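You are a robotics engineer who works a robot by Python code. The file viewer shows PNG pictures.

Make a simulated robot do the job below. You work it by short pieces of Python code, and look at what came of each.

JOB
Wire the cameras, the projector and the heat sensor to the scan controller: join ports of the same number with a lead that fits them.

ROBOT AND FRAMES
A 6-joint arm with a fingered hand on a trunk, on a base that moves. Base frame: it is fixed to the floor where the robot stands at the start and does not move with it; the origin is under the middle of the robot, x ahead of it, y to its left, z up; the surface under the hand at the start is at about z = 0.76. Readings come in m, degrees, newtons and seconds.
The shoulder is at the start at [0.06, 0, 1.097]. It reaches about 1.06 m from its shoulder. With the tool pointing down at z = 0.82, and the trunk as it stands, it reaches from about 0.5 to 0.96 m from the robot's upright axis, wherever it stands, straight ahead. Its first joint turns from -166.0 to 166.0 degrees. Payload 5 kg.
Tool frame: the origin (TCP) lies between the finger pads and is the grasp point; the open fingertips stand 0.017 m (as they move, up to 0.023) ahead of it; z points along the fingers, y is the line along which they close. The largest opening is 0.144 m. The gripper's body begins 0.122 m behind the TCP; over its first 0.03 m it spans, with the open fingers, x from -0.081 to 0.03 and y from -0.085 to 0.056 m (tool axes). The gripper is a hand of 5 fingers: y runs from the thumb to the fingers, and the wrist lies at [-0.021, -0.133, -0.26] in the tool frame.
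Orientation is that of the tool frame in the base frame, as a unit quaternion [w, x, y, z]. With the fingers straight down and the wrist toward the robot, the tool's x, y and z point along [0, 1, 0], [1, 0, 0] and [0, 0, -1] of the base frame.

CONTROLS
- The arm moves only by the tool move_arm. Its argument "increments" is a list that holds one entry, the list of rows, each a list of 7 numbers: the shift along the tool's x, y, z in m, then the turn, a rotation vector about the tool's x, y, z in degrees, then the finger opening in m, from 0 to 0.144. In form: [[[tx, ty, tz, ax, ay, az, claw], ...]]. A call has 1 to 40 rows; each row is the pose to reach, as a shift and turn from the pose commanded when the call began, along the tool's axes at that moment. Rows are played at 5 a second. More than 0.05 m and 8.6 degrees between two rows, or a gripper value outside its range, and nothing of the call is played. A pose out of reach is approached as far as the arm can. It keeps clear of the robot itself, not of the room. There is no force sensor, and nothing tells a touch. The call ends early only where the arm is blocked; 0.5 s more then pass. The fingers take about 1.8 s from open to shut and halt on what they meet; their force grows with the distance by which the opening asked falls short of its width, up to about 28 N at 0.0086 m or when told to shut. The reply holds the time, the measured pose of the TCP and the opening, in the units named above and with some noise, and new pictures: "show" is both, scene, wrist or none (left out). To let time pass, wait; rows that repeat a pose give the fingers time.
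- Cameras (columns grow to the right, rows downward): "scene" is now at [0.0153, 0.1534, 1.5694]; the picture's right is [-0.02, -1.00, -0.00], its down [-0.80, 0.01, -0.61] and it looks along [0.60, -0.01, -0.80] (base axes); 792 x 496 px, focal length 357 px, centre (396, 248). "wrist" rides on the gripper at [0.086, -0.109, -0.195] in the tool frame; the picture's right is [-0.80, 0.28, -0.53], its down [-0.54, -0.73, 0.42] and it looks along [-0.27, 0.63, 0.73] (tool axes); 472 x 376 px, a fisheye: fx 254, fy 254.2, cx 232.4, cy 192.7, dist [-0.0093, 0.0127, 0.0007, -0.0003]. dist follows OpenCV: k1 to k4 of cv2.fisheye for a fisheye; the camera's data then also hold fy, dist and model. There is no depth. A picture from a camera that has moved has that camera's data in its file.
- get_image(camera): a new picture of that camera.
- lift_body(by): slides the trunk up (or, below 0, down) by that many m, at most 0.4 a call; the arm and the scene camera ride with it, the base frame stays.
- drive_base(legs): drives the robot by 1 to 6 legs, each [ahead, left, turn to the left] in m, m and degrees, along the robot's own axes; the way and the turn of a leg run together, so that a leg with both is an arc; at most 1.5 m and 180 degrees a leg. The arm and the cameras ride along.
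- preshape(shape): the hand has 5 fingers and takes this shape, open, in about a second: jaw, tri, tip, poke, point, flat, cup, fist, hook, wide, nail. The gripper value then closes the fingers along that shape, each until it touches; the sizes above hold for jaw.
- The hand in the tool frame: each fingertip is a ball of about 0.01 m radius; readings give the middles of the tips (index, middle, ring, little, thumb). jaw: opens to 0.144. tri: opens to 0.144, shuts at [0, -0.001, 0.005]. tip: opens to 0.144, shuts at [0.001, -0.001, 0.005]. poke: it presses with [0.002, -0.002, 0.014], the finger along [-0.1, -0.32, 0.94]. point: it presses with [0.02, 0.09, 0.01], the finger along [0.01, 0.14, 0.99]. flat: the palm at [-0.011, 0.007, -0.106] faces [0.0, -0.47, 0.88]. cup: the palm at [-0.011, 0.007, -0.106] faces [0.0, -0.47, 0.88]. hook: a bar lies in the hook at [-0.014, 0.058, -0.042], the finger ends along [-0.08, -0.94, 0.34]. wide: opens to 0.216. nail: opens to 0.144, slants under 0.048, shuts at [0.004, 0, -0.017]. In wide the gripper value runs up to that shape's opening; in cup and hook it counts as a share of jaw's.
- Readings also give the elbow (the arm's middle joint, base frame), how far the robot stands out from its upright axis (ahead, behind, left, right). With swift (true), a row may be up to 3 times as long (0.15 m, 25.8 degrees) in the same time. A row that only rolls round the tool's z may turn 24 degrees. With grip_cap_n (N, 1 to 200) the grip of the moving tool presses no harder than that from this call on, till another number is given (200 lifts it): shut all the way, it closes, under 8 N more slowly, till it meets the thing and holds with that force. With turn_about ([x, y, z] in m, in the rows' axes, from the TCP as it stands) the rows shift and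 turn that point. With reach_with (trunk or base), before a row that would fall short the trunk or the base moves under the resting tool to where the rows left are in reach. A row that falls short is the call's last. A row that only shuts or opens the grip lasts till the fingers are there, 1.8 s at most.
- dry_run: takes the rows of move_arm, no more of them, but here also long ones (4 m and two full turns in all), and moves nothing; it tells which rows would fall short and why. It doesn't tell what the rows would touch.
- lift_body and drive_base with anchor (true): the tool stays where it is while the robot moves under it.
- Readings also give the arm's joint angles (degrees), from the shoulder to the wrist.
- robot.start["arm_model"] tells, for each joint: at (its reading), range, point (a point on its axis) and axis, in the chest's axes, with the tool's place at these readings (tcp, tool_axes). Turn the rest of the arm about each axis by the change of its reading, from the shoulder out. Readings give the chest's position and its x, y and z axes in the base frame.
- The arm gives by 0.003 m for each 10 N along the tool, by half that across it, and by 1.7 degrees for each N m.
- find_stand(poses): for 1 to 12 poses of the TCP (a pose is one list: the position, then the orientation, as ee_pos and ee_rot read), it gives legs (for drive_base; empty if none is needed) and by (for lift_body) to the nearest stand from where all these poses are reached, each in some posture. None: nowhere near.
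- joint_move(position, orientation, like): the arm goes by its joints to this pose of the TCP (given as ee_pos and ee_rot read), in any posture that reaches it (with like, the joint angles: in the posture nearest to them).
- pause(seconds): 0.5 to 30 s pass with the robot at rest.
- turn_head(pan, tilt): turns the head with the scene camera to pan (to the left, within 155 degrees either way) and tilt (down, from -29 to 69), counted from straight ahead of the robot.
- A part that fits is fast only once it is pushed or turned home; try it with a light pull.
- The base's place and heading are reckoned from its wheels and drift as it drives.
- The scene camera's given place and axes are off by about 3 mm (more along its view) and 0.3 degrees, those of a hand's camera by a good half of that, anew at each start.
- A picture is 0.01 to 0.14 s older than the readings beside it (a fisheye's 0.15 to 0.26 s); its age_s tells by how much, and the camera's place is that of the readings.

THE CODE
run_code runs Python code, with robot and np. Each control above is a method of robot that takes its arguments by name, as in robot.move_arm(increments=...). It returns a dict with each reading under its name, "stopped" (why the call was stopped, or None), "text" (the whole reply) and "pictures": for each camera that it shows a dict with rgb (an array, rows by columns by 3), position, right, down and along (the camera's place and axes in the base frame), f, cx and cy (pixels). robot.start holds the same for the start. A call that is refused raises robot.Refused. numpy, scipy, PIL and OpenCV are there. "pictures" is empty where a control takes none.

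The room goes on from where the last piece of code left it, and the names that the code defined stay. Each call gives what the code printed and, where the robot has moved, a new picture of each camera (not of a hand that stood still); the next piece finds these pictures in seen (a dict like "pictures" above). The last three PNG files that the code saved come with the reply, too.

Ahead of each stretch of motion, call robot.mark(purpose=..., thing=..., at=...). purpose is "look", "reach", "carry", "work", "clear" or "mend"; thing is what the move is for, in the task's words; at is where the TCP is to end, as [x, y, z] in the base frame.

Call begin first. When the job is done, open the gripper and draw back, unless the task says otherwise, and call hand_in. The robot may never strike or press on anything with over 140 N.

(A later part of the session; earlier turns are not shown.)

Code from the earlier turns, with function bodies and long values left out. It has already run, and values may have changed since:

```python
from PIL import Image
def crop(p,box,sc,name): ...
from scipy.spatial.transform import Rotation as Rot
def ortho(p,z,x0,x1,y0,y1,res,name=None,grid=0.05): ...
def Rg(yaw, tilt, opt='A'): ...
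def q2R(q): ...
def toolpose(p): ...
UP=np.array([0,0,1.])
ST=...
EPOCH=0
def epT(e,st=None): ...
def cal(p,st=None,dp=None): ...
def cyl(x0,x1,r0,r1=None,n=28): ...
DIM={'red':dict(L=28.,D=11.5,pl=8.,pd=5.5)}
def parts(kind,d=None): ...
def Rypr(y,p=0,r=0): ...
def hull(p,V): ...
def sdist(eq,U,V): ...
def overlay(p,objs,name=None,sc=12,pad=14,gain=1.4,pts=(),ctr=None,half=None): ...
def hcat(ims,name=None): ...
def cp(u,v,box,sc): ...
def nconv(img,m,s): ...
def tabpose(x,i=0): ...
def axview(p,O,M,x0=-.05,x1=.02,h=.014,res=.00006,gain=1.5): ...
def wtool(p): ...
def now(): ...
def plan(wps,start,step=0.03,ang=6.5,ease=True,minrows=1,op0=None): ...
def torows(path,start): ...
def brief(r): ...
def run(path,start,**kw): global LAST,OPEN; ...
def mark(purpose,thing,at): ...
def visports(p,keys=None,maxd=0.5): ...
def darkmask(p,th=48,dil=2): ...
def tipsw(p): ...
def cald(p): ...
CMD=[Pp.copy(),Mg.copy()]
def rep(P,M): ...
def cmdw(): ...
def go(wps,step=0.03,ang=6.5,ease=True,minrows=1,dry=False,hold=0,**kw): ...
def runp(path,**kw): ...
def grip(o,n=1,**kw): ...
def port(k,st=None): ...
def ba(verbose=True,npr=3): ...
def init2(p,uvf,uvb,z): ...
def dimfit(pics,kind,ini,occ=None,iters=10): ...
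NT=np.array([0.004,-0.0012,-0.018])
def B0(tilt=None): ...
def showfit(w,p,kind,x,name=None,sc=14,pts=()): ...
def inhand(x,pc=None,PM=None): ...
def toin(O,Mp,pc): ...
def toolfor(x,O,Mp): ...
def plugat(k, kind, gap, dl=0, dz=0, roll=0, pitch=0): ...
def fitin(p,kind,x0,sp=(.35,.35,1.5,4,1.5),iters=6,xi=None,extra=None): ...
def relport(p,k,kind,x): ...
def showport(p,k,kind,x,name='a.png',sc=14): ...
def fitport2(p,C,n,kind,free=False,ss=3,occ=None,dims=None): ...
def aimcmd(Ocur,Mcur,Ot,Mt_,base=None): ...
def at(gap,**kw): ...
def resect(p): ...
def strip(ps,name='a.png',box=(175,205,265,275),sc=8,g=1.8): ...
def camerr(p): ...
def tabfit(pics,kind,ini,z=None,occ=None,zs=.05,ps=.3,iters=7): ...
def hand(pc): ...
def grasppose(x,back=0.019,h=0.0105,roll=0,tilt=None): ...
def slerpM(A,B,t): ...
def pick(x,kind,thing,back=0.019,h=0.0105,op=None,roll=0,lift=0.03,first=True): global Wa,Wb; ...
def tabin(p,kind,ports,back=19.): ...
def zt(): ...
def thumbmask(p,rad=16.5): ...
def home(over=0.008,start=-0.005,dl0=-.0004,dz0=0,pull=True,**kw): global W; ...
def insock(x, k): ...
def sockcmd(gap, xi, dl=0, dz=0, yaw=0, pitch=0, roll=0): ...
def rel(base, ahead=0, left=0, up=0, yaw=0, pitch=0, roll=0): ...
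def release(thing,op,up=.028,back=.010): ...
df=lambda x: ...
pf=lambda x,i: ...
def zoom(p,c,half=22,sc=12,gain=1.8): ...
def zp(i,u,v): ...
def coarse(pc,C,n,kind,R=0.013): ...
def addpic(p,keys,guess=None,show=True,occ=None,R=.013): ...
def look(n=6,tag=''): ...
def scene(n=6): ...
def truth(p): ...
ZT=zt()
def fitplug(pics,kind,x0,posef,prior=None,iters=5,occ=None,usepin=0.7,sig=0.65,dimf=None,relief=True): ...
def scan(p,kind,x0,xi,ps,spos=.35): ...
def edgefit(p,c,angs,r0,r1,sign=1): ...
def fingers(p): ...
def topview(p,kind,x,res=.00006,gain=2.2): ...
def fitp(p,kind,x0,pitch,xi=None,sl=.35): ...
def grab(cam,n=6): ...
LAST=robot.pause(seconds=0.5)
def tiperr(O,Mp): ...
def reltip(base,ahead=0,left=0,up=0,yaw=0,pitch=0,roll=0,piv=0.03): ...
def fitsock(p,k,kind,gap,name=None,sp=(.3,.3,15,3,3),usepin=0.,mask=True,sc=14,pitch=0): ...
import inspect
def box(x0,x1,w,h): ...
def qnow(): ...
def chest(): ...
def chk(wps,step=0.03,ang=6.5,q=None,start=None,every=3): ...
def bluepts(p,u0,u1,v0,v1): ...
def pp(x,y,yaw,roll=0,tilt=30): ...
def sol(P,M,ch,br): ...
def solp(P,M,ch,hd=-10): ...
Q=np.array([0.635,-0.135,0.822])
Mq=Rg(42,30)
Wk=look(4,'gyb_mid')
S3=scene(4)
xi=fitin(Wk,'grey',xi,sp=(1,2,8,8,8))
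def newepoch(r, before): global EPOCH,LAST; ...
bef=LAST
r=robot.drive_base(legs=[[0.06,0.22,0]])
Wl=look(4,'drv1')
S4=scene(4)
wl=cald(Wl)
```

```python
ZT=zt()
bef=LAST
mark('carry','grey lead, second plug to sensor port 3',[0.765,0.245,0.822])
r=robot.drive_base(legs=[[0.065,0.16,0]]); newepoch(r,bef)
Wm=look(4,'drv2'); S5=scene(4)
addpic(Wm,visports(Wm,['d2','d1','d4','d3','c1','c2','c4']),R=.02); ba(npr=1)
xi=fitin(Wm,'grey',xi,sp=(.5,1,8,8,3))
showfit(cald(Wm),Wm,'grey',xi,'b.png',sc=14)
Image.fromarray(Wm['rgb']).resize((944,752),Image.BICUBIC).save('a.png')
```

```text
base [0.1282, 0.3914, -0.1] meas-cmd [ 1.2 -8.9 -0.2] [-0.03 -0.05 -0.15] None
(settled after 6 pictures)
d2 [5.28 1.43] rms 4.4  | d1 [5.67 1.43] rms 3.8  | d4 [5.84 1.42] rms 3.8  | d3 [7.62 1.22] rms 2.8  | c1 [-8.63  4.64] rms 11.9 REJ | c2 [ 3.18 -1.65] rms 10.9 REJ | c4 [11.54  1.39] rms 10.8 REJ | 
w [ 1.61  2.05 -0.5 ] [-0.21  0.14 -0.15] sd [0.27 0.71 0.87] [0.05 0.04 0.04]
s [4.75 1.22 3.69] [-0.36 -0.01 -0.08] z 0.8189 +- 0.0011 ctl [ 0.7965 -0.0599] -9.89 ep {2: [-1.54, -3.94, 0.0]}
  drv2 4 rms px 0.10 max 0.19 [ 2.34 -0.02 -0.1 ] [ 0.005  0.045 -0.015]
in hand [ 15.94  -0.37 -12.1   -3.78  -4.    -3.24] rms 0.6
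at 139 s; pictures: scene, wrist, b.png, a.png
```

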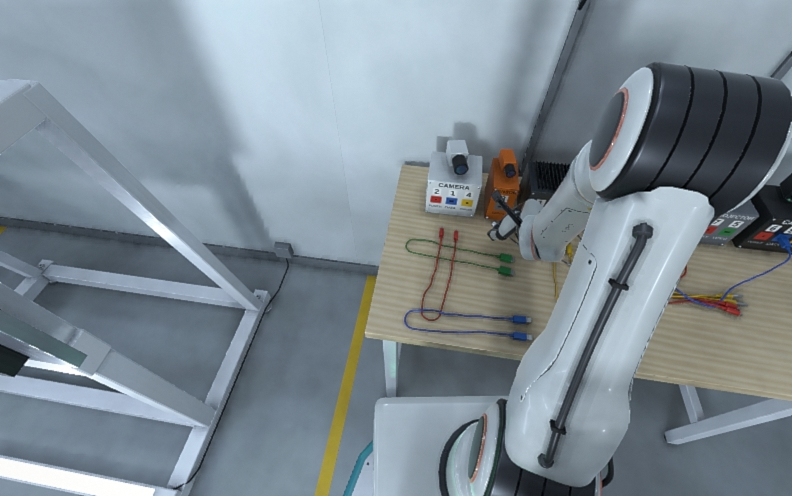

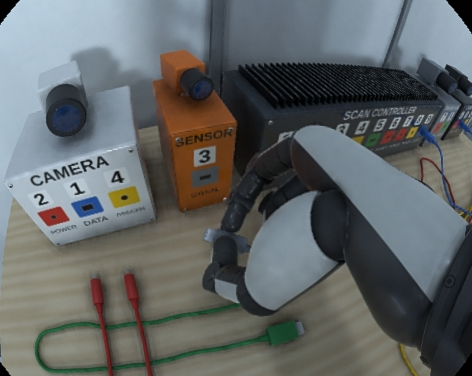

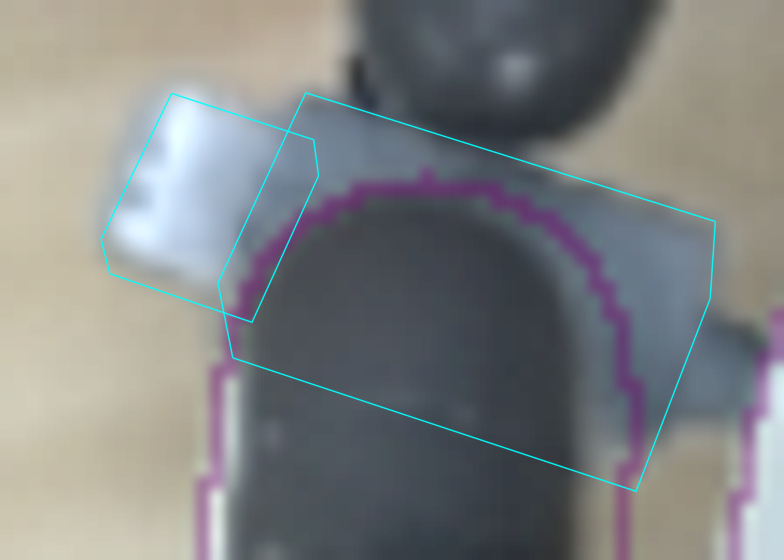

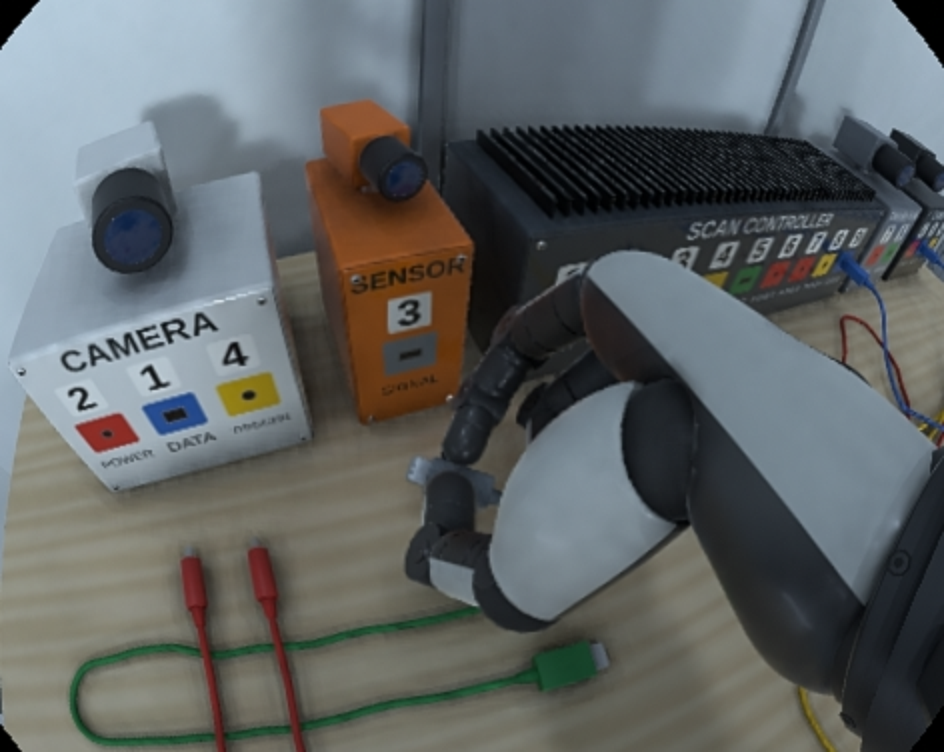

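```python
Wn=look(4,'tens'); camerr(Wn); print(LAST['text'])
crop(Wn,(380,110,472,260),8,'a.png')
S6=scene(6)
crop(S6,(640,200,792,340),7,'b.png')
crop(S6,(480,180,620,350),6,'c.png')
```

```text
cam-cmd: ahead 2.5 left -8.0 up -1.0 rot [-0.05  0.   -0.2 ]
t: 135.7
ee_pos: [0.763, 0.2512, 0.8218]
ee_rot: [-0.092, 0.902, 0.345, 0.242]
opening: 0.0093
shape: nail
fingertips: [[0.0089, 0.0152, -0.0164], [-0.0121, -0.0037, -0.0839], [-0.0365, -0.0055, -0.0928], [-0.053, -0.0077, -0.1011], [0.0045, -0.0135, -0.0179]]
joint angles: [19.7, 26.6, 0.0, 129.2, -3.4, -25.8, 55.9]
elbow: [0.3693, 0.3206, 1.3947]
trunk travel left (down, up): [-0.506, 0.084]
robot x, y, heading: [0.1282, 0.3914, -0.1]
stands out: [0.685, 0.319, 0.319, 0.319]
chest position: [0.1303, 0.3885, 1.0962]
chest axes: [[1.0, -0.004, -0.001], [0.004, 1.0, 0.0001], [0.001, -0.0001, 1.0]]
head pan, tilt: [-0.9, 52.7]
at 139 s; pictures: a.png, b.png, c.png
```

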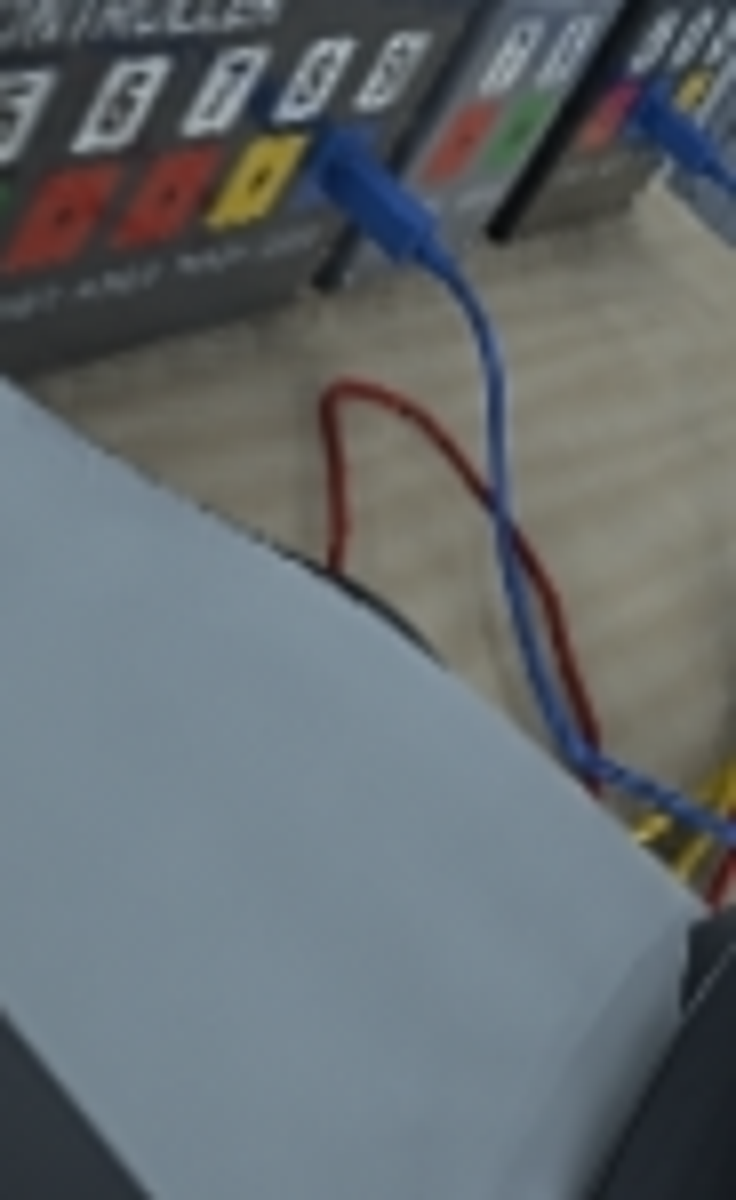

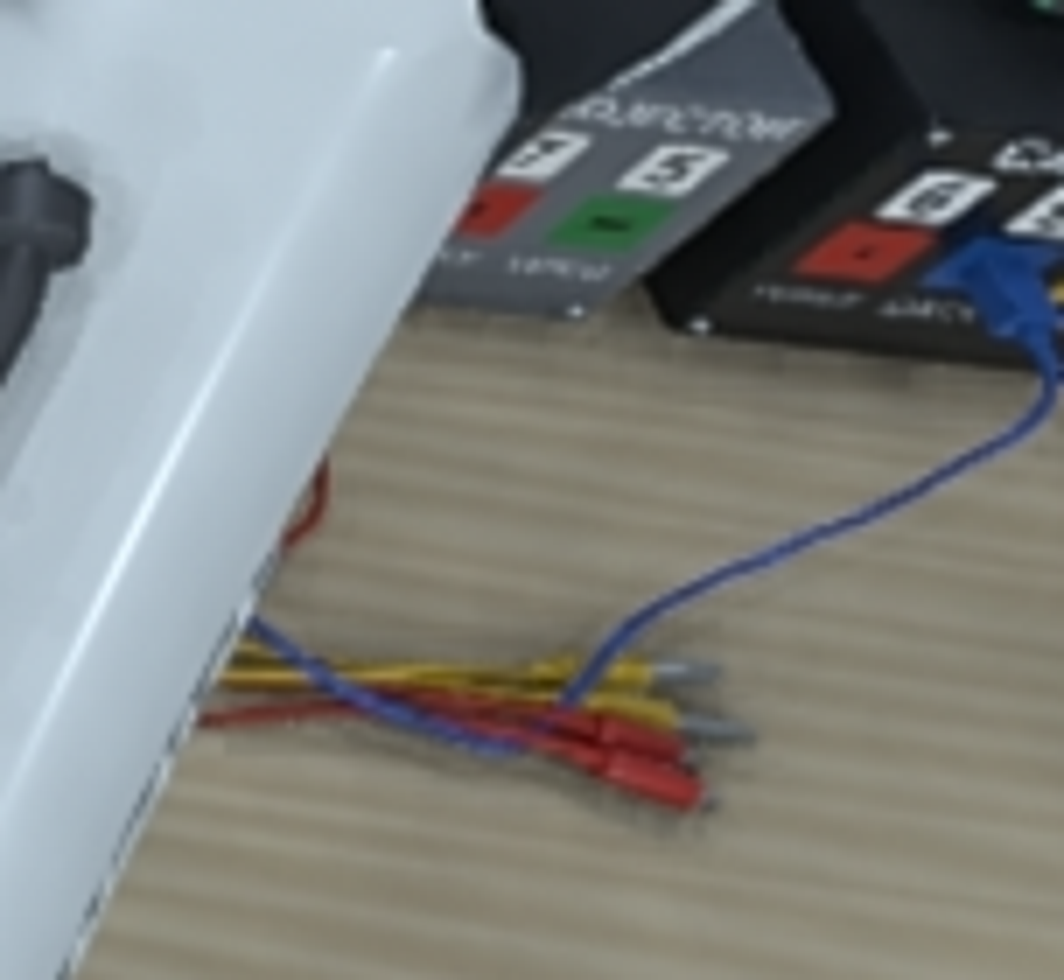

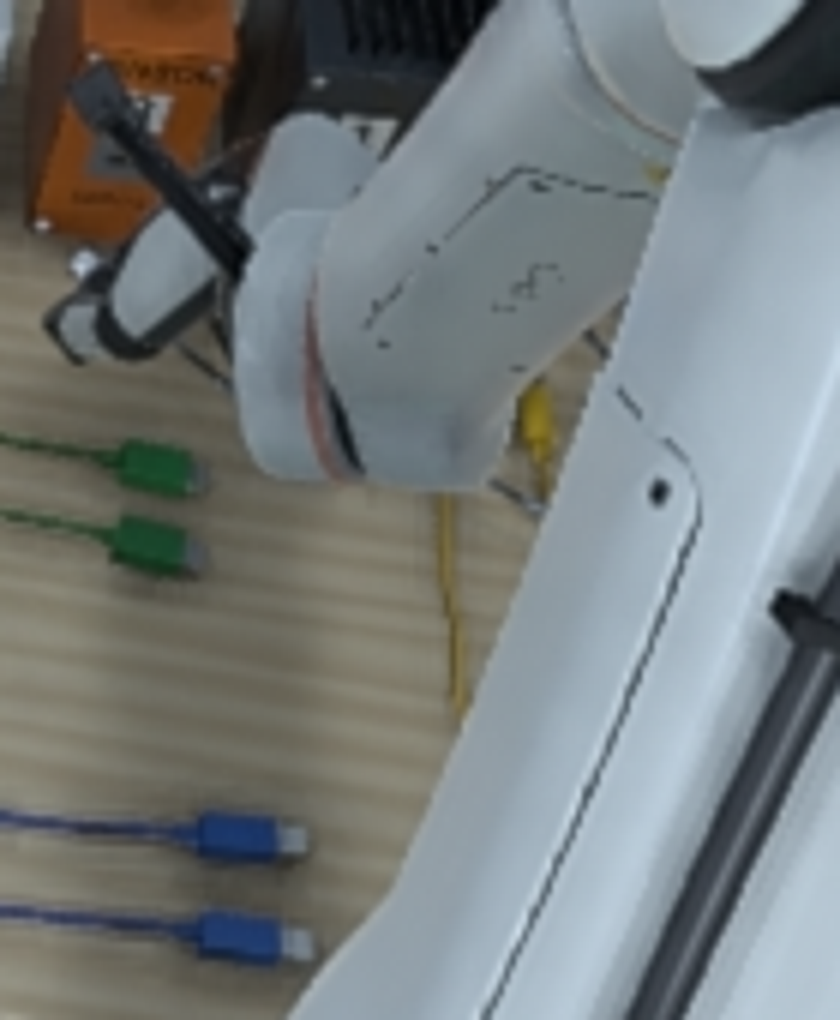

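```python
Pc_,Mc_=toolpose(Wn); print(Pc_,LAST['ee_pos'],CMD[0])
CMD[0]=(Pc_+np.array(LAST['ee_pos']))/2; CMD[1]=slerpM(CMD[1],Mc_,.6)
Wn['cmd']=(CMD[0].copy(),CMD[1].copy()); Wm['cmd']=Wn['cmd']
addpic(Wn,['d2','d1','d4','d3','c6','c7','c8']); ba(npr=2); truth(Wn)
strip([Wk,Wl,Wm,Wn],'a.png',box=(198,215,262,268),sc=6,g=1.7)
def newepoch(r,before):
    global EPOCH,LAST
    LAST=r
    def T(rr):
        A=np.array(rr['chest axes']).T; return Rot.from_rotvec([0,0,np.arctan2(A[1,0],A[0,0])]).as_matrix(),np.array(rr['chest position'])
    R0,t0=T(before); R1,t1=T(r)
    P=R1@R0.T@(CMD[0]-t0)+t1; M=R1@R0.T@CMD[1]; CMD[:]=P,M
    prev=ST['ep'][EPOCH].copy(); EPOCH+=1; ST['ep'][EPOCH]=prev
    print('chest',r['chest position'],'meas-cmd',((np.array(r['ee_pos'])-P)*1e3).round(1),np.degrees(Rot.from_matrix(q2R(r['ee_rot'])@M.T).as_rotvec()).round(2),r['stopped'])
```

```text
[0.7628479  0.25177029 0.8209928 ] [0.763, 0.2512, 0.8218] [0.7618 0.2601 0.822 ]
d2 [1.67 1.03] rms 4.3  | d1 [1.9  0.96] rms 3.7  | d4 [2.02 0.88] rms 3.7  | d3 [2.77 0.64] rms 2.7  | c6 [6.48 0.31] rms 3.0  | c7 [6.31 0.3 ] rms 3.7  | c8 [6.89 0.43] rms 5.0  | 
w [ 1.52  2.02 -0.41] [-0.21  0.15 -0.16] sd [0.26 0.71 0.86] [0.05 0.04 0.04]
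s [4.07 1.   4.39] [-0.37  0.02 -0.08] z 0.8189 +- 0.0011 ctl [ 0.7965 -0.0599] -9.88 ep {2: [-3.99, -7.27, 0.05]}
  drv2 4 rms px 0.03 max 0.04 [ 0.06 -0.46 -0.49] [ 0.122 -0.007 -0.009]
  tens 7 rms px 0.04 max 0.11 [ 0.03 -0.42 -0.57] [0.107 0.007 0.028]
true-cmd (ahead,left,up) [0.17 0.19 0.51] rot [-0.05 -0.11 -0.1 ]
at 139 s; pictures: a.png
```

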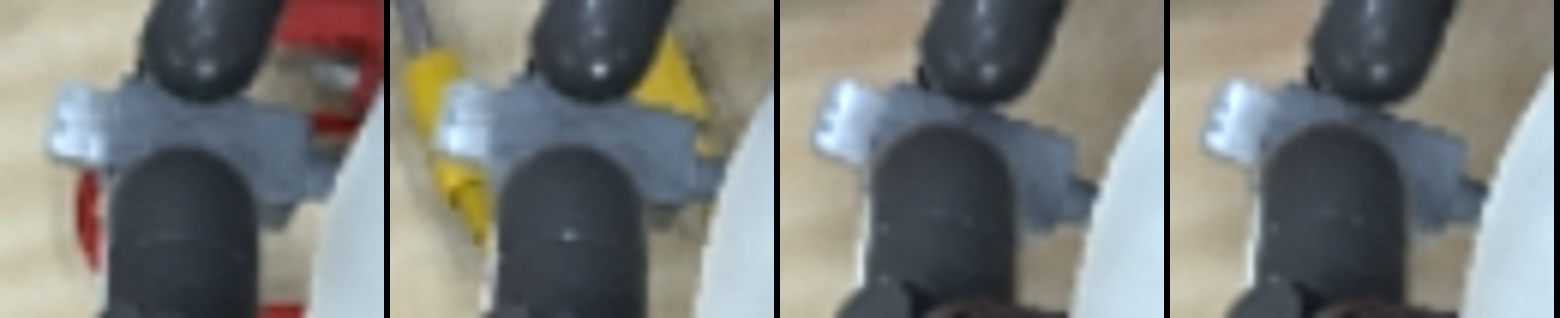

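```python
k='d3'; kind='grey'; n=port(k)[1]
Mq=Rg(36,30); G=np.array([0.768,0.222,ZT+0.017]); Pq=G-Mq@NT
mark('mend','grey lead, second plug: set down to grip anew',Pq)
go([(Pq,Mq,0.0)],step=0.02)
go([(Pq,Mq,0.020)],grip_cap_n=200)
Wo=look(4,'gyb_down2')
addpic(Wo,['d2','d1','d4','d3']); resect(Wo); truth(Wo)
wo=cald(Wo); O,Mp=inhand([15,0,-11,0,0,0],wo)
xg=tabfit([wo],'grey',[O[0]*1e3,O[1]*1e3,36],occ=[thumbmask(Wo)],iters=9)
print(toin(*tabpose(xg),wo).round(1))
overlay(wo,[('grey',*tabpose(xg))],'b.png',sc=12,pad=20,gain=1.6);
```

```text
t 140.9 stopped None pos [0.7791, 0.2297, 0.7624] open 0.0022 tips [0.0057, 0.0064, -0.02] [0.0069, -0.0079, -0.0198] q [19.0, 37.3, 0.0, 124.1, 10.6, -32.1, 51.0] trunk [-0.506, 0.084]
  meas-cmd mm [ 1.7 -1.1  3. ] deg [-0.02  0.05 -0.39]
t 142.5 stopped None pos [0.7785, 0.2291, 0.7651] open 0.0202 tips [0.0042, 0.0196, -0.0163] [0.0041, -0.021, -0.0199] q [19.1, 37.1, 0.0, 123.9, 10.3, -31.5, 51.0] trunk [-0.506, 0.084]
  meas-cmd mm [ 1.1 -1.7  5.7] deg [ 0.15 -0.01 -0.47]
d2 [ 0.53 -1.42] rms 4.4  | d1 [ 0.33 -1.37] rms 3.9  | d4 [ 0.03 -1.31] rms 3.7  | d3 [-0.44 -1.14] rms 3.0  | 
resect [-0.37 -0.46  0.15] [ 0.05 -0.05  0.09] px [-0.01  0.01  0.03 -0.02 -0.02 -0.01 -0.    0.01]
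true-cmd (ahead,left,up) [ 2.99 -1.32  4.92] rot [ 0.2  -0.04 -0.37]
grey table pose [781.89 229.79 765.57  38.94  -0.  ] sd [0.28 0.39 0.05 1.37 0.3 ] rms 0.13
[ 14.7   0.4 -16.4   3.3  -0.2  -0.1]
at 142 s; pictures: scene, wrist, b.png
```

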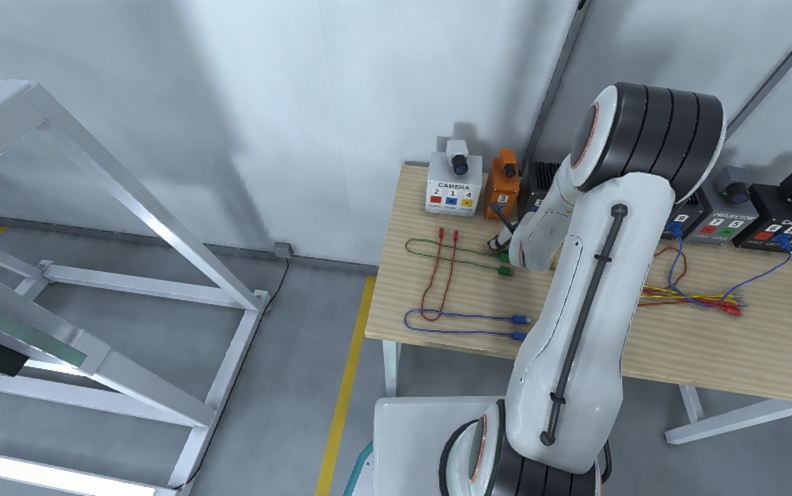

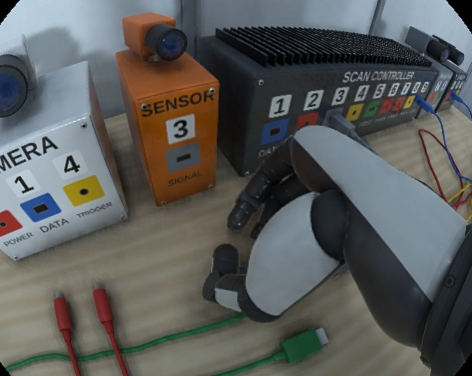

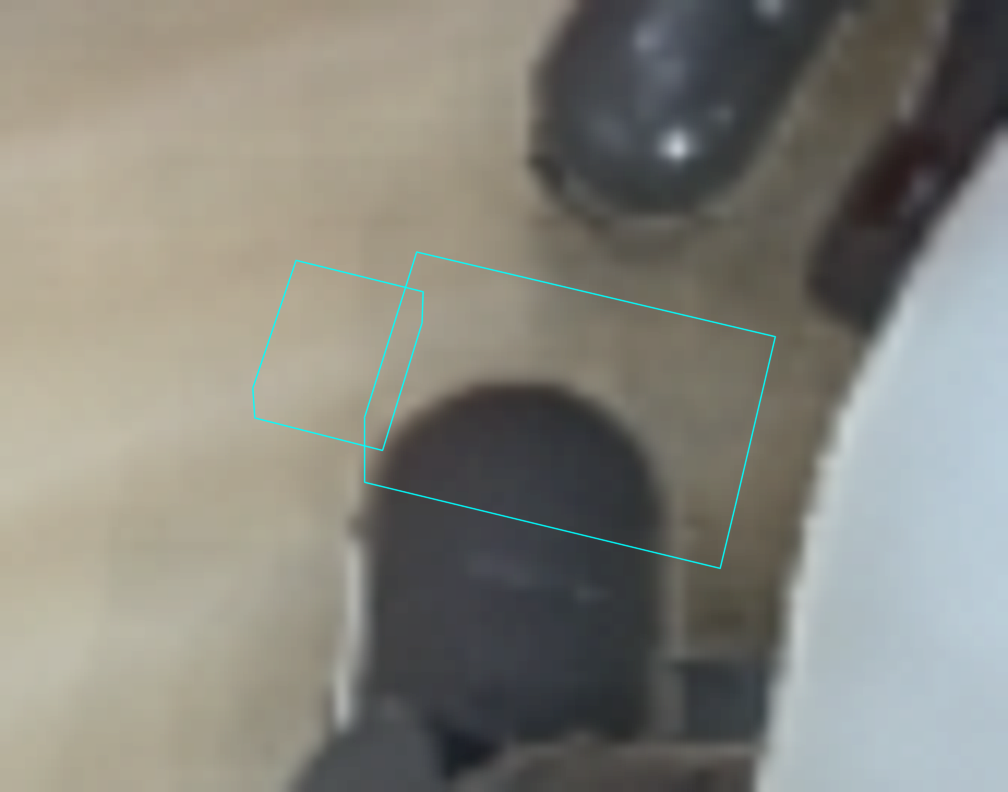

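```python
P,M=cmdw()
Q=P+UP*.045+np.array([-0.03,-0.035,0])
mark('mend','grey lead, second plug: find it again',Q)
go([(P+UP*.025,M,0.020),(Q,M,0.020)],step=0.02)
Wp=look(6,'gyb_find'); S7=scene(6)
addpic(Wp,['d2','d1','d4','d3','c1','c2']); ba(npr=1); truth(Wp)
Image.fromarray(Wp['rgb']).resize((944,752),Image.BICUBIC).save('a.png')
crop(S7,(460,200,580,290),8,'b.png')
```

```text
t 144.2 stopped None pos [0.7474, 0.1955, 0.8041] open 0.0211 tips [0.0042, 0.0196, -0.0163] [0.0027, -0.0209, -0.0178] q [25.1, 29.4, 0.0, 128.7, -0.8, -28.3, 55.1] trunk [-0.506, 0.084]
  meas-cmd mm [ 0.  -0.4 -0.3] deg [-0.06  0.16 -0.38]
d2 [-1.69 -1.65] rms 4.1  | d1 [-1.85 -1.66] rms 3.8  | d4 [-2.06 -1.73] rms 3.7  | d3 [-2.64 -1.68] rms 2.6  | c1 [-3.31 -1.76] rms 3.4  | c2 [-3.54 -1.79] rms 3.7  | 
w [ 1.52  2.01 -0.45] [-0.2   0.15 -0.16] sd [0.26 0.71 0.86] [0.05 0.04 0.04]
s [3.84 0.97 4.45] [-0.37  0.03 -0.07] z 0.8189 +- 0.0011 ctl [ 0.7965 -0.0599] -9.88 ep {2: [-3.48, -6.62, 0.04]}
  gyb_find 6 rms px 0.03 max 0.06 [-1.39  0.01 -0.41] [ 0.048 -0.128 -0.008]
true-cmd (ahead,left,up) [-0.69  0.62  0.64] rot [ 0.1   0.06 -0.3 ]
at 144 s; pictures: scene, wrist, a.png, b.png
```

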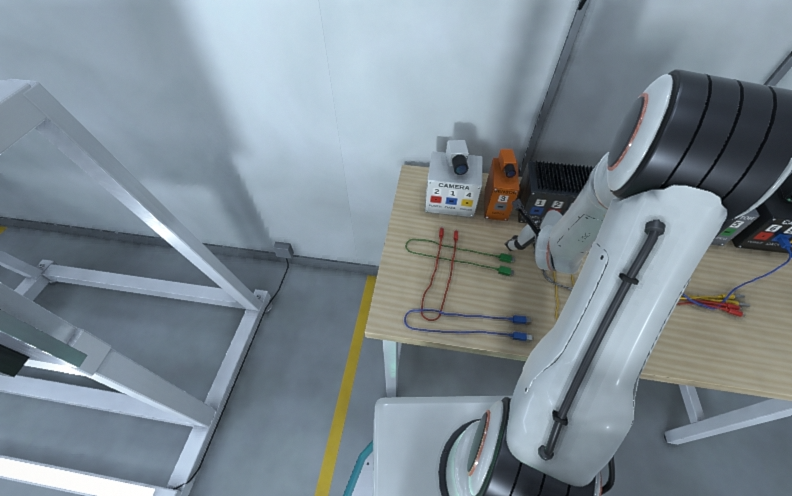

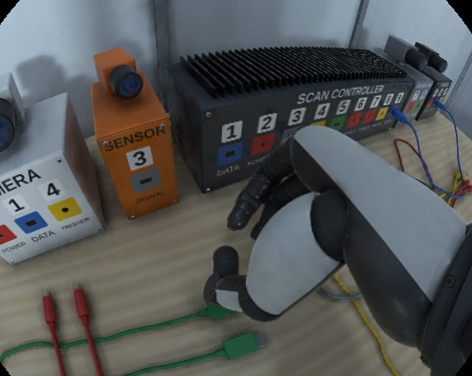

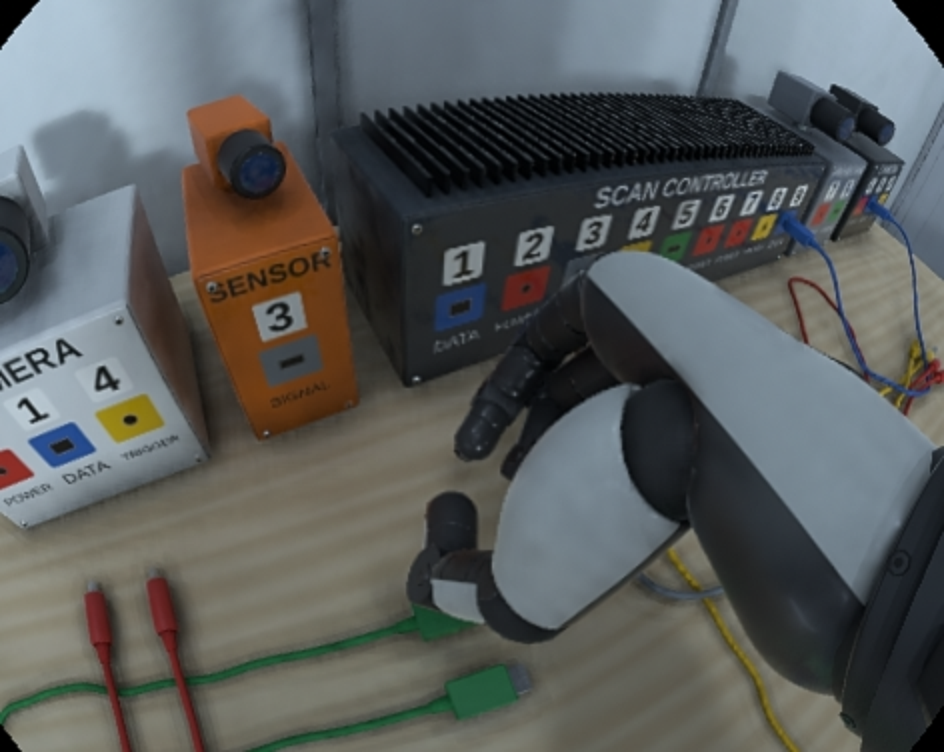

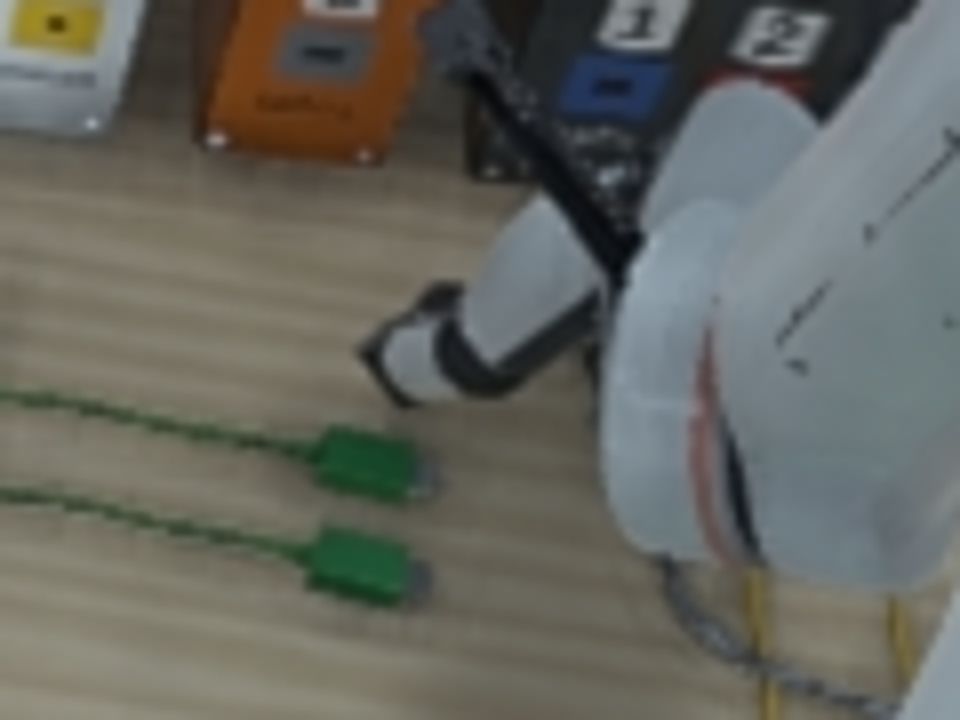

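```python
Mq=Rg(5,30); Q=np.array([0.675,0.115,0.808])
chk([(Q,Mq,0.019)],every=1)
mark('mend','grey lead, second plug: come in behind it',Q)
go([(Q,Mq,0.019)],step=0.03)
Wq=look(6,'gyb_find2')
addpic(Wq,visports(Wq,['d2','d1','d4','d3','c1','c2','c4'])); ba(npr=1); truth(Wq)
Image.fromarray(Wq['rgb']).resize((944,752),Image.BICUBIC).save('a.png')
```

```text
0 [0.738 0.184 0.805] [ 25.  29.   0. 129.   3. -29.  53.] 
1 [0.726 0.17  0.805] [ 25.  28.   0. 131.  13. -30.  49.] 
2 [0.713 0.156 0.806] [ 25.  27.   0. 133.  23. -31.  45.] 
3 [0.701 0.143 0.807] [ 25.  27.   0. 134.  32. -32.  41.] 
4 [0.688 0.129 0.807] [ 24.  26.   0. 135.  41. -34.  38.] 
5 [0.679 0.119 0.808] [ 24.  26.   0. 135.  48. -35.  36.] 
6 [0.675 0.115 0.808] [ 24.  26.   0. 135.  50. -35.  36.] 
rows 7 max joint step 10.2
t 146.1 stopped None pos [0.6776, 0.1223, 0.8078] open 0.0211 tips [0.0042, 0.0196, -0.0163] [0.0027, -0.0209, -0.0178] q [23.9, 25.7, 0.0, 135.2, 49.9, -34.9, 35.6] trunk [-0.506, 0.084]
  meas-cmd mm [-1.   1.2 -0.2] deg [ 0.2  -0.04  0.08]
d3 [ 0.95 -0.92] rms 2.4  | c1 [ 1.   -0.71] rms 2.8  | c2 [ 1.11 -0.63] rms 3.0  | c4 [ 1.36 -0.49] rms 3.9  | 
w [ 1.52  1.97 -0.46] [-0.2   0.15 -0.16] sd [0.26 0.71 0.86] [0.04 0.04 0.04]
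s [3.59 0.92 4.64] [-0.37  0.05 -0.07] z 0.8189 +- 0.0011 ctl [ 0.7965 -0.0599] -9.88 ep {2: [-3.65, -6.52, 0.02]}
  gyb_find2 4 rms px 0.01 max 0.02 [ 0.23 -0.43 -0.24] [0.054 0.037 0.107]
true-cmd (ahead,left,up) [-1.02  0.52  0.62] rot [0.22 0.01 0.03]
at 146 s; pictures: scene, wrist, a.png
```

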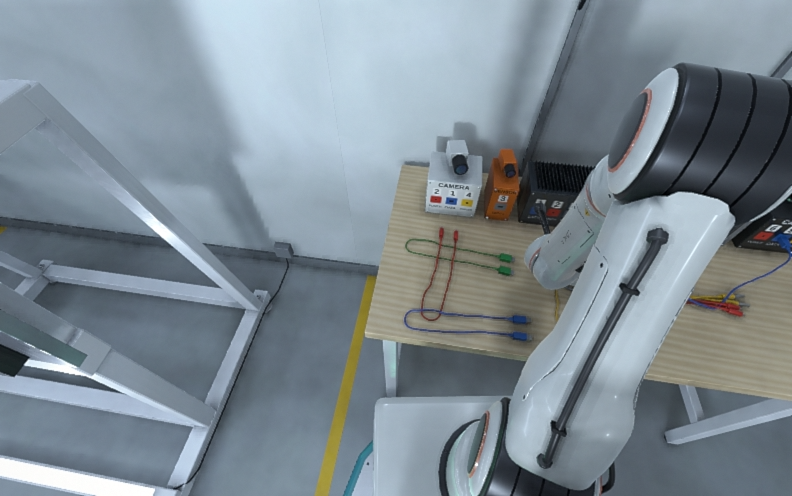

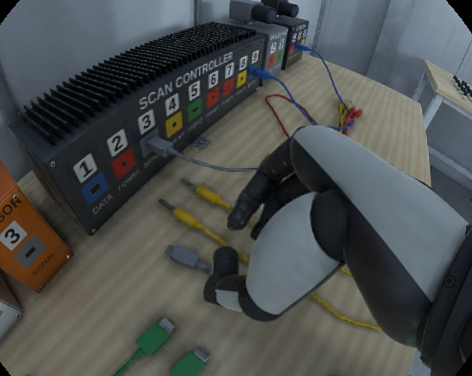

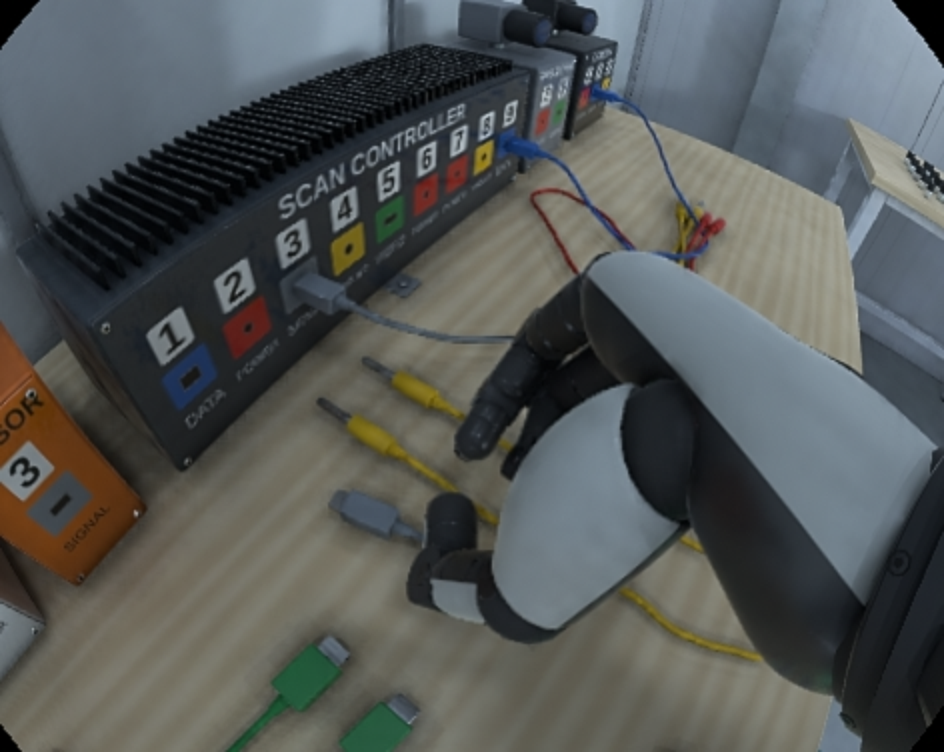

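```python
ZT=zt(); wq=cald(Wq)
x0,L_=init2(wq,(171,250.5),(196,261),ZT+.0055); print(x0,L_)
xg=tabfit([wq],'grey',x0,iters=9)
a=overlay(wq,[('grey',*tabpose(xg))],None,sc=14,pad=8,gain=1.8)
crop(Wq,(158,236,215,278),14,'b.png'); Image.fromarray(a).save('a.png')
gp=[cald(Wl),cald(Wp),cald(Wq),cald(Wn)]
DIM['green'].update(L=29.,W=20.,H=10.,pl=9.,pw=14.,ph=4.5)
xg2=dimfit(gp[:2]+[cald(Wn)],'green',[657,219,-107])
xg1=dimfit([gp[0],gp[2]],'green',[700,208,-104])
hcat([overlay(gp[0],[('green',*tabpose(xg2[:5]))],None,sc=10,pad=6),overlay(gp[1],[('green',*tabpose(xg2[:5]))],None,sc=10,pad=6),overlay(gp[2],[('green',*tabpose(xg1[:5]))],None,sc=10,pad=6)],'c.png');
```

```text
[np.float64(732.2870008110589), np.float64(127.27825314188776), np.float64(0.8370333438657448)] 0.030841130525115213
grey table pose [728.69 128.13 765.48  -0.69  -0.13] sd [0.09 0.08 0.05 0.28 0.29] rms 0.29
green [ 656.38  219.29  764.92 -108.85    1.13   29.08   19.14   15.31    8.59] [0.04 0.05 0.15 0.1  0.39 0.07 0.04 0.38 0.11] 0.45
green [ 698.67  207.79  766.22 -106.79    0.58   29.47   19.37   11.58    8.47] [0.07 0.05 0.2  0.15 0.42 0.08 0.06 0.26 0.08] 0.49
at 146 s; pictures: b.png, a.png, c.png
```

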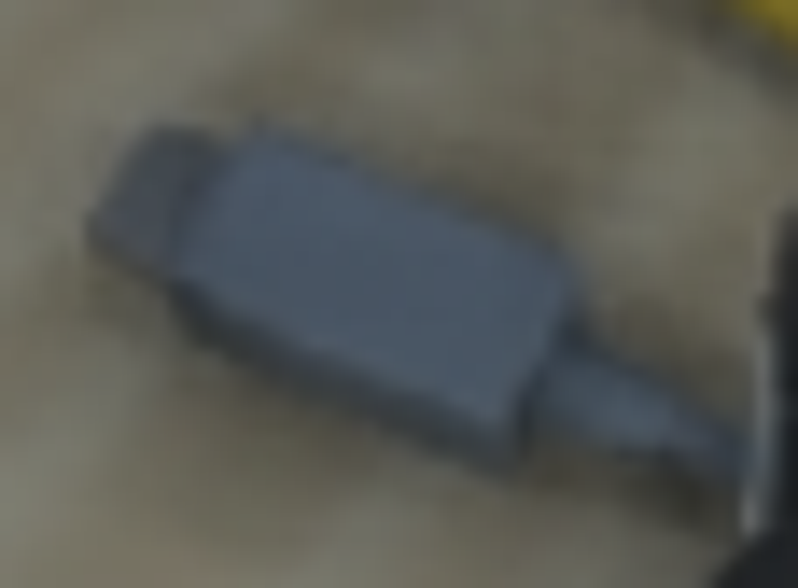

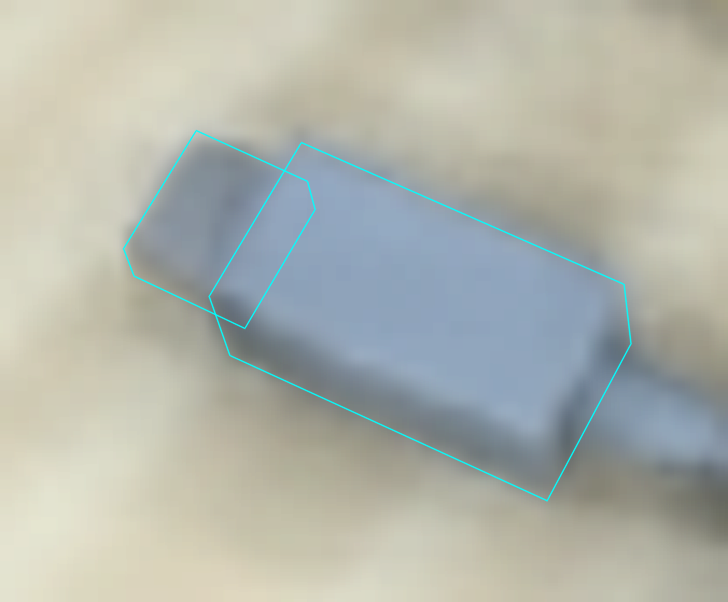

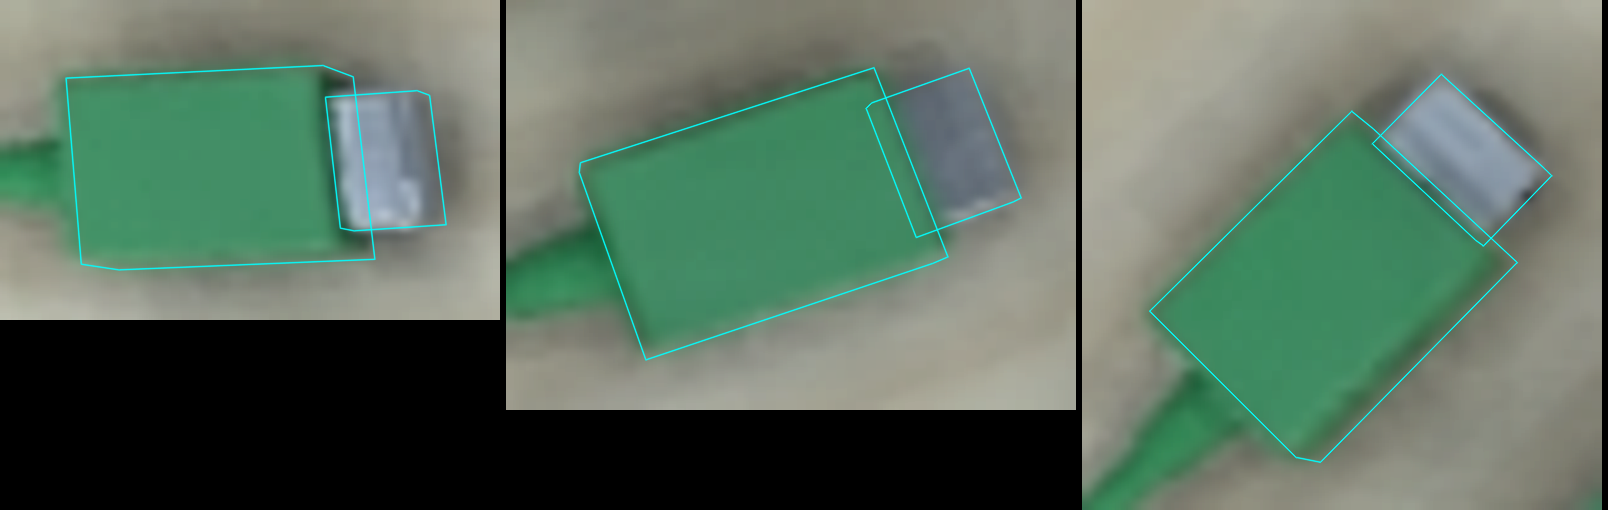

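```python
DIM['green'].update(L=29.3,W=19.3,H=11.,pl=8.6)
Pg,Mg=grasppose(xg,0.0195); mark('mend','grey lead, second plug: grip anew',Pg)
go([(Pg+[-.003,0,.020],Mg,0.020),(Pg,Mg,0.020)],step=0.014)
grip(0.0,1,grip_cap_n=8)
Wr=look(4,'gyb_shut2')
xi=tabin(Wr,'grey',['d3','c1','c2','c4','c5']); truth(Wr)
showfit(cald(Wr),Wr,'grey',xi,'b.png',sc=14);
```

```text
t 147.9 stopped None pos [0.7193, 0.1328, 0.7547] open 0.0209 tips [0.0042, 0.0196, -0.0163] [0.0027, -0.0209, -0.0178] q [17.2, 37.6, 0.0, 125.9, 64.1, -40.5, 35.9] trunk [-0.506, 0.084]
  meas-cmd mm [ 0.9 -0.6  1.9] deg [-0.07 -0.02  0.1 ]
t 148.8 stopped None pos [0.719, 0.1328, 0.755] open 0.0127 tips [0.0046, 0.0157, -0.0149] [0.0024, -0.0186, -0.018] q [17.2, 37.6, 0.0, 126.0, 64.2, -40.4, 35.8] trunk [-0.506, 0.084]
  meas-cmd mm [ 0.6 -0.6  2.2] deg [-0.07 -0.02  0.1 ]
(settled after 1 pictures)
d3 [-0.29  0.4 ] rms 2.2  | c1 [-0.54  0.44] rms 3.3  | c2 [-0.52  0.44] rms 3.2  | c4 [-0.52  0.57] rms 4.7  | c5 [-0.13  0.54] rms 2.7  | 
resect [-0.71  0.69  0.21] [0.02 0.08 0.03] px [ 0.03 -0.02 -0.05  0.04 -0.02 -0.02 -0.04  0.07  0.08 -0.06]
grey table pose [728.35 128.64 765.48   0.67  -0.07] sd [0.08 0.09 0.05 0.36 0.3 ] rms 0.28
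in hand (table) [19.11  0.45 -7.29  1.32 -0.09  0.  ]
true-cmd (ahead,left,up) [ 0.11 -0.38  2.37] rot [ 0.   -0.02  0.05]
at 149 s; pictures: scene, wrist, b.png
```

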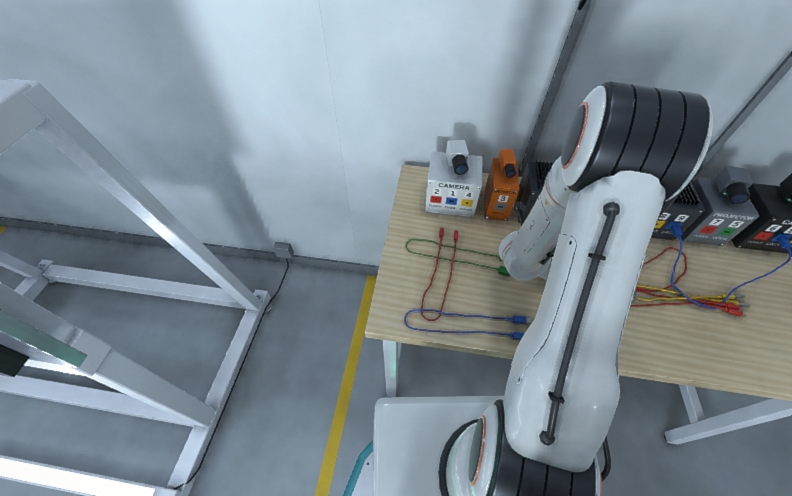

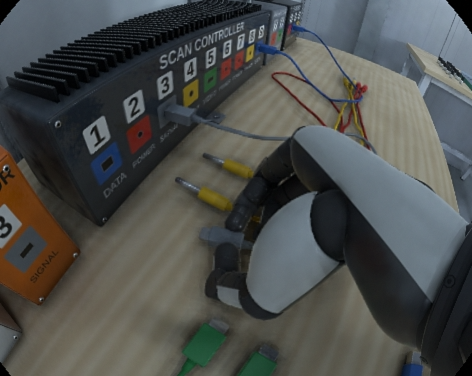

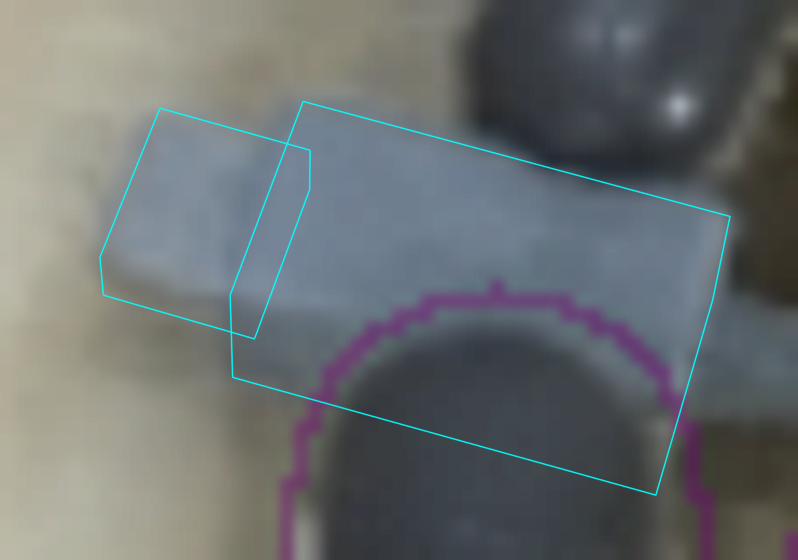

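```python
grip(0.0,1,grip_cap_n=200)
Ws=look(4,'gyb_full'); xi=tabin(Ws,'grey',['d3','c1','c2','c4','c5']); print('du',np.diff(np.array(fingers(Ws))[::-1,0]))
k='d3'; n=port(k)[1]
xi0=xi.copy(); xi0[1]=-0.5
Pt,Mt=toolfor(xi0,*plugat(k,kind,0.016)); P,M=cmdw()
mark('carry','grey lead, second plug to sensor port 3',Pt)
wps=[(P+UP*.022+np.array([.004,.006,0]),M,0.0),(Pt-n*.025-np.cross(UP,n)*.012,slerpM(M,Mt,.8),0.0),(Pt,Mt,0.0)]
chk(wps,step=.02)
go(wps,step=0.02)
Wt=look(6,'d3_16')
addpic(Wt,visports(Wt,['d1','d4','d3','c1','c2','c4','c5','c6'])); ba(npr=1); truth(Wt)
x1=fitin(Wt,'grey',xi0,sp=(.5,.3,6,6,2)); relport(Wt,k,kind,x1); showport(Wt,k,kind,x1,'b.png',sc=12)
Image.fromarray(Wt['rgb']).resize((944,752),Image.BICUBIC).save('a.png')
```

```text
t 150.1 stopped None pos [0.7188, 0.1328, 0.7544] open 0.0101 tips [0.0122, 0.0143, -0.0159] [0.0032, -0.0161, -0.0176] q [17.2, 37.6, 0.0, 126.0, 64.1, -40.4, 35.9] trunk [-0.506, 0.084]
  meas-cmd mm [ 0.4 -0.6  1.6] deg [-0.07 -0.02  0.1 ]
(settled after 3 pictures)
d3 [-0.16  1.08] rms 2.3  | c1 [-0.25  1.13] rms 3.3  | c2 [-0.16  1.12] rms 3.3  | c4 [-0.03  1.27] rms 4.8  | c5 [-0.08  1.28] rms 3.1  | 
resect [-0.34  0.59  0.6 ] [-0.06  0.06 -0.03] px [ 0.04 -0.02 -0.05  0.05 -0.01 -0.04  0.04  0.   -0.01  0.01]
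grey table pose [728.54 128.24 765.48  -0.47  -0.09] sd [0.09 0.09 0.05 0.4  0.31] rms 0.36
in hand (table) [19.06  0.71 -7.94  0.1  -0.04 -0.  ]
du [-5.6116319]
0 [0.716 0.129 0.761] [ 17.  37.   0. 126.  65. -40.  35.] 
3 [0.732 0.157 0.792] [ 12.  33.   0. 125.  80. -40.  25.] 
6 [0.763 0.205 0.807] [  3.  33.   0. 120. 100. -45.  17.] 
9 [0.802 0.226 0.809] [ -0.  37.   0. 112. 112. -49.  12.] 
10 [0.807 0.227 0.809] [ -0.  38.   0. 110. 113. -49.  11.] 
rows 11 max joint step 6.8
t 154.4 stopped None pos [0.8091, 0.2336, 0.8103] open 0.0075 tips [0.0057, 0.0151, -0.0155] [0.0022, -0.016, -0.018] q [-0.5, 37.5, 0.0, 110.6, 113.0, -49.4, 11.0] trunk [-0.506, 0.084]
  meas-cmd mm [-1.6  0.5  1. ] deg [-0.26 -0.07  0.3 ]
(settled after 1 pictures)
d4 [-0.62  1.95] rms 3.0  | d3 [0.41 1.67] rms 2.7  | c1 [1.01 1.85] rms 2.0  | c2 [0.93 1.36] rms 3.4  | c4 [-0.2   1.85] rms 3.7  | 
w [ 1.53  1.95 -0.4 ] [-0.22  0.16 -0.17] sd [0.25 0.7  0.86] [0.04 0.04 0.04]
s [3.72 0.94 4.62] [-0.37  0.04 -0.07] z 0.8189 +- 0.0011 ctl [ 0.7965 -0.06  ] -9.88 ep {2: [-3.61, -6.35, 0.02]}
  d3_16 5 rms px 0.15 max 0.37 [ 0.68 -0.58 -0.43] [-0.23  -0.075 -0.081]
true-cmd (ahead,left,up) [-0.51  0.02  1.54] rot [ 0.11 -0.05 -0.12]
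in hand [19.88  0.78 -8.01  3.23  1.85  0.82] rms 0.39
tip: ahead -15.74 left 2.94 up 2.53  ypr [3.02 1.95 0.93]
at 155 s; pictures: scene, wrist, b.png, a.png
```

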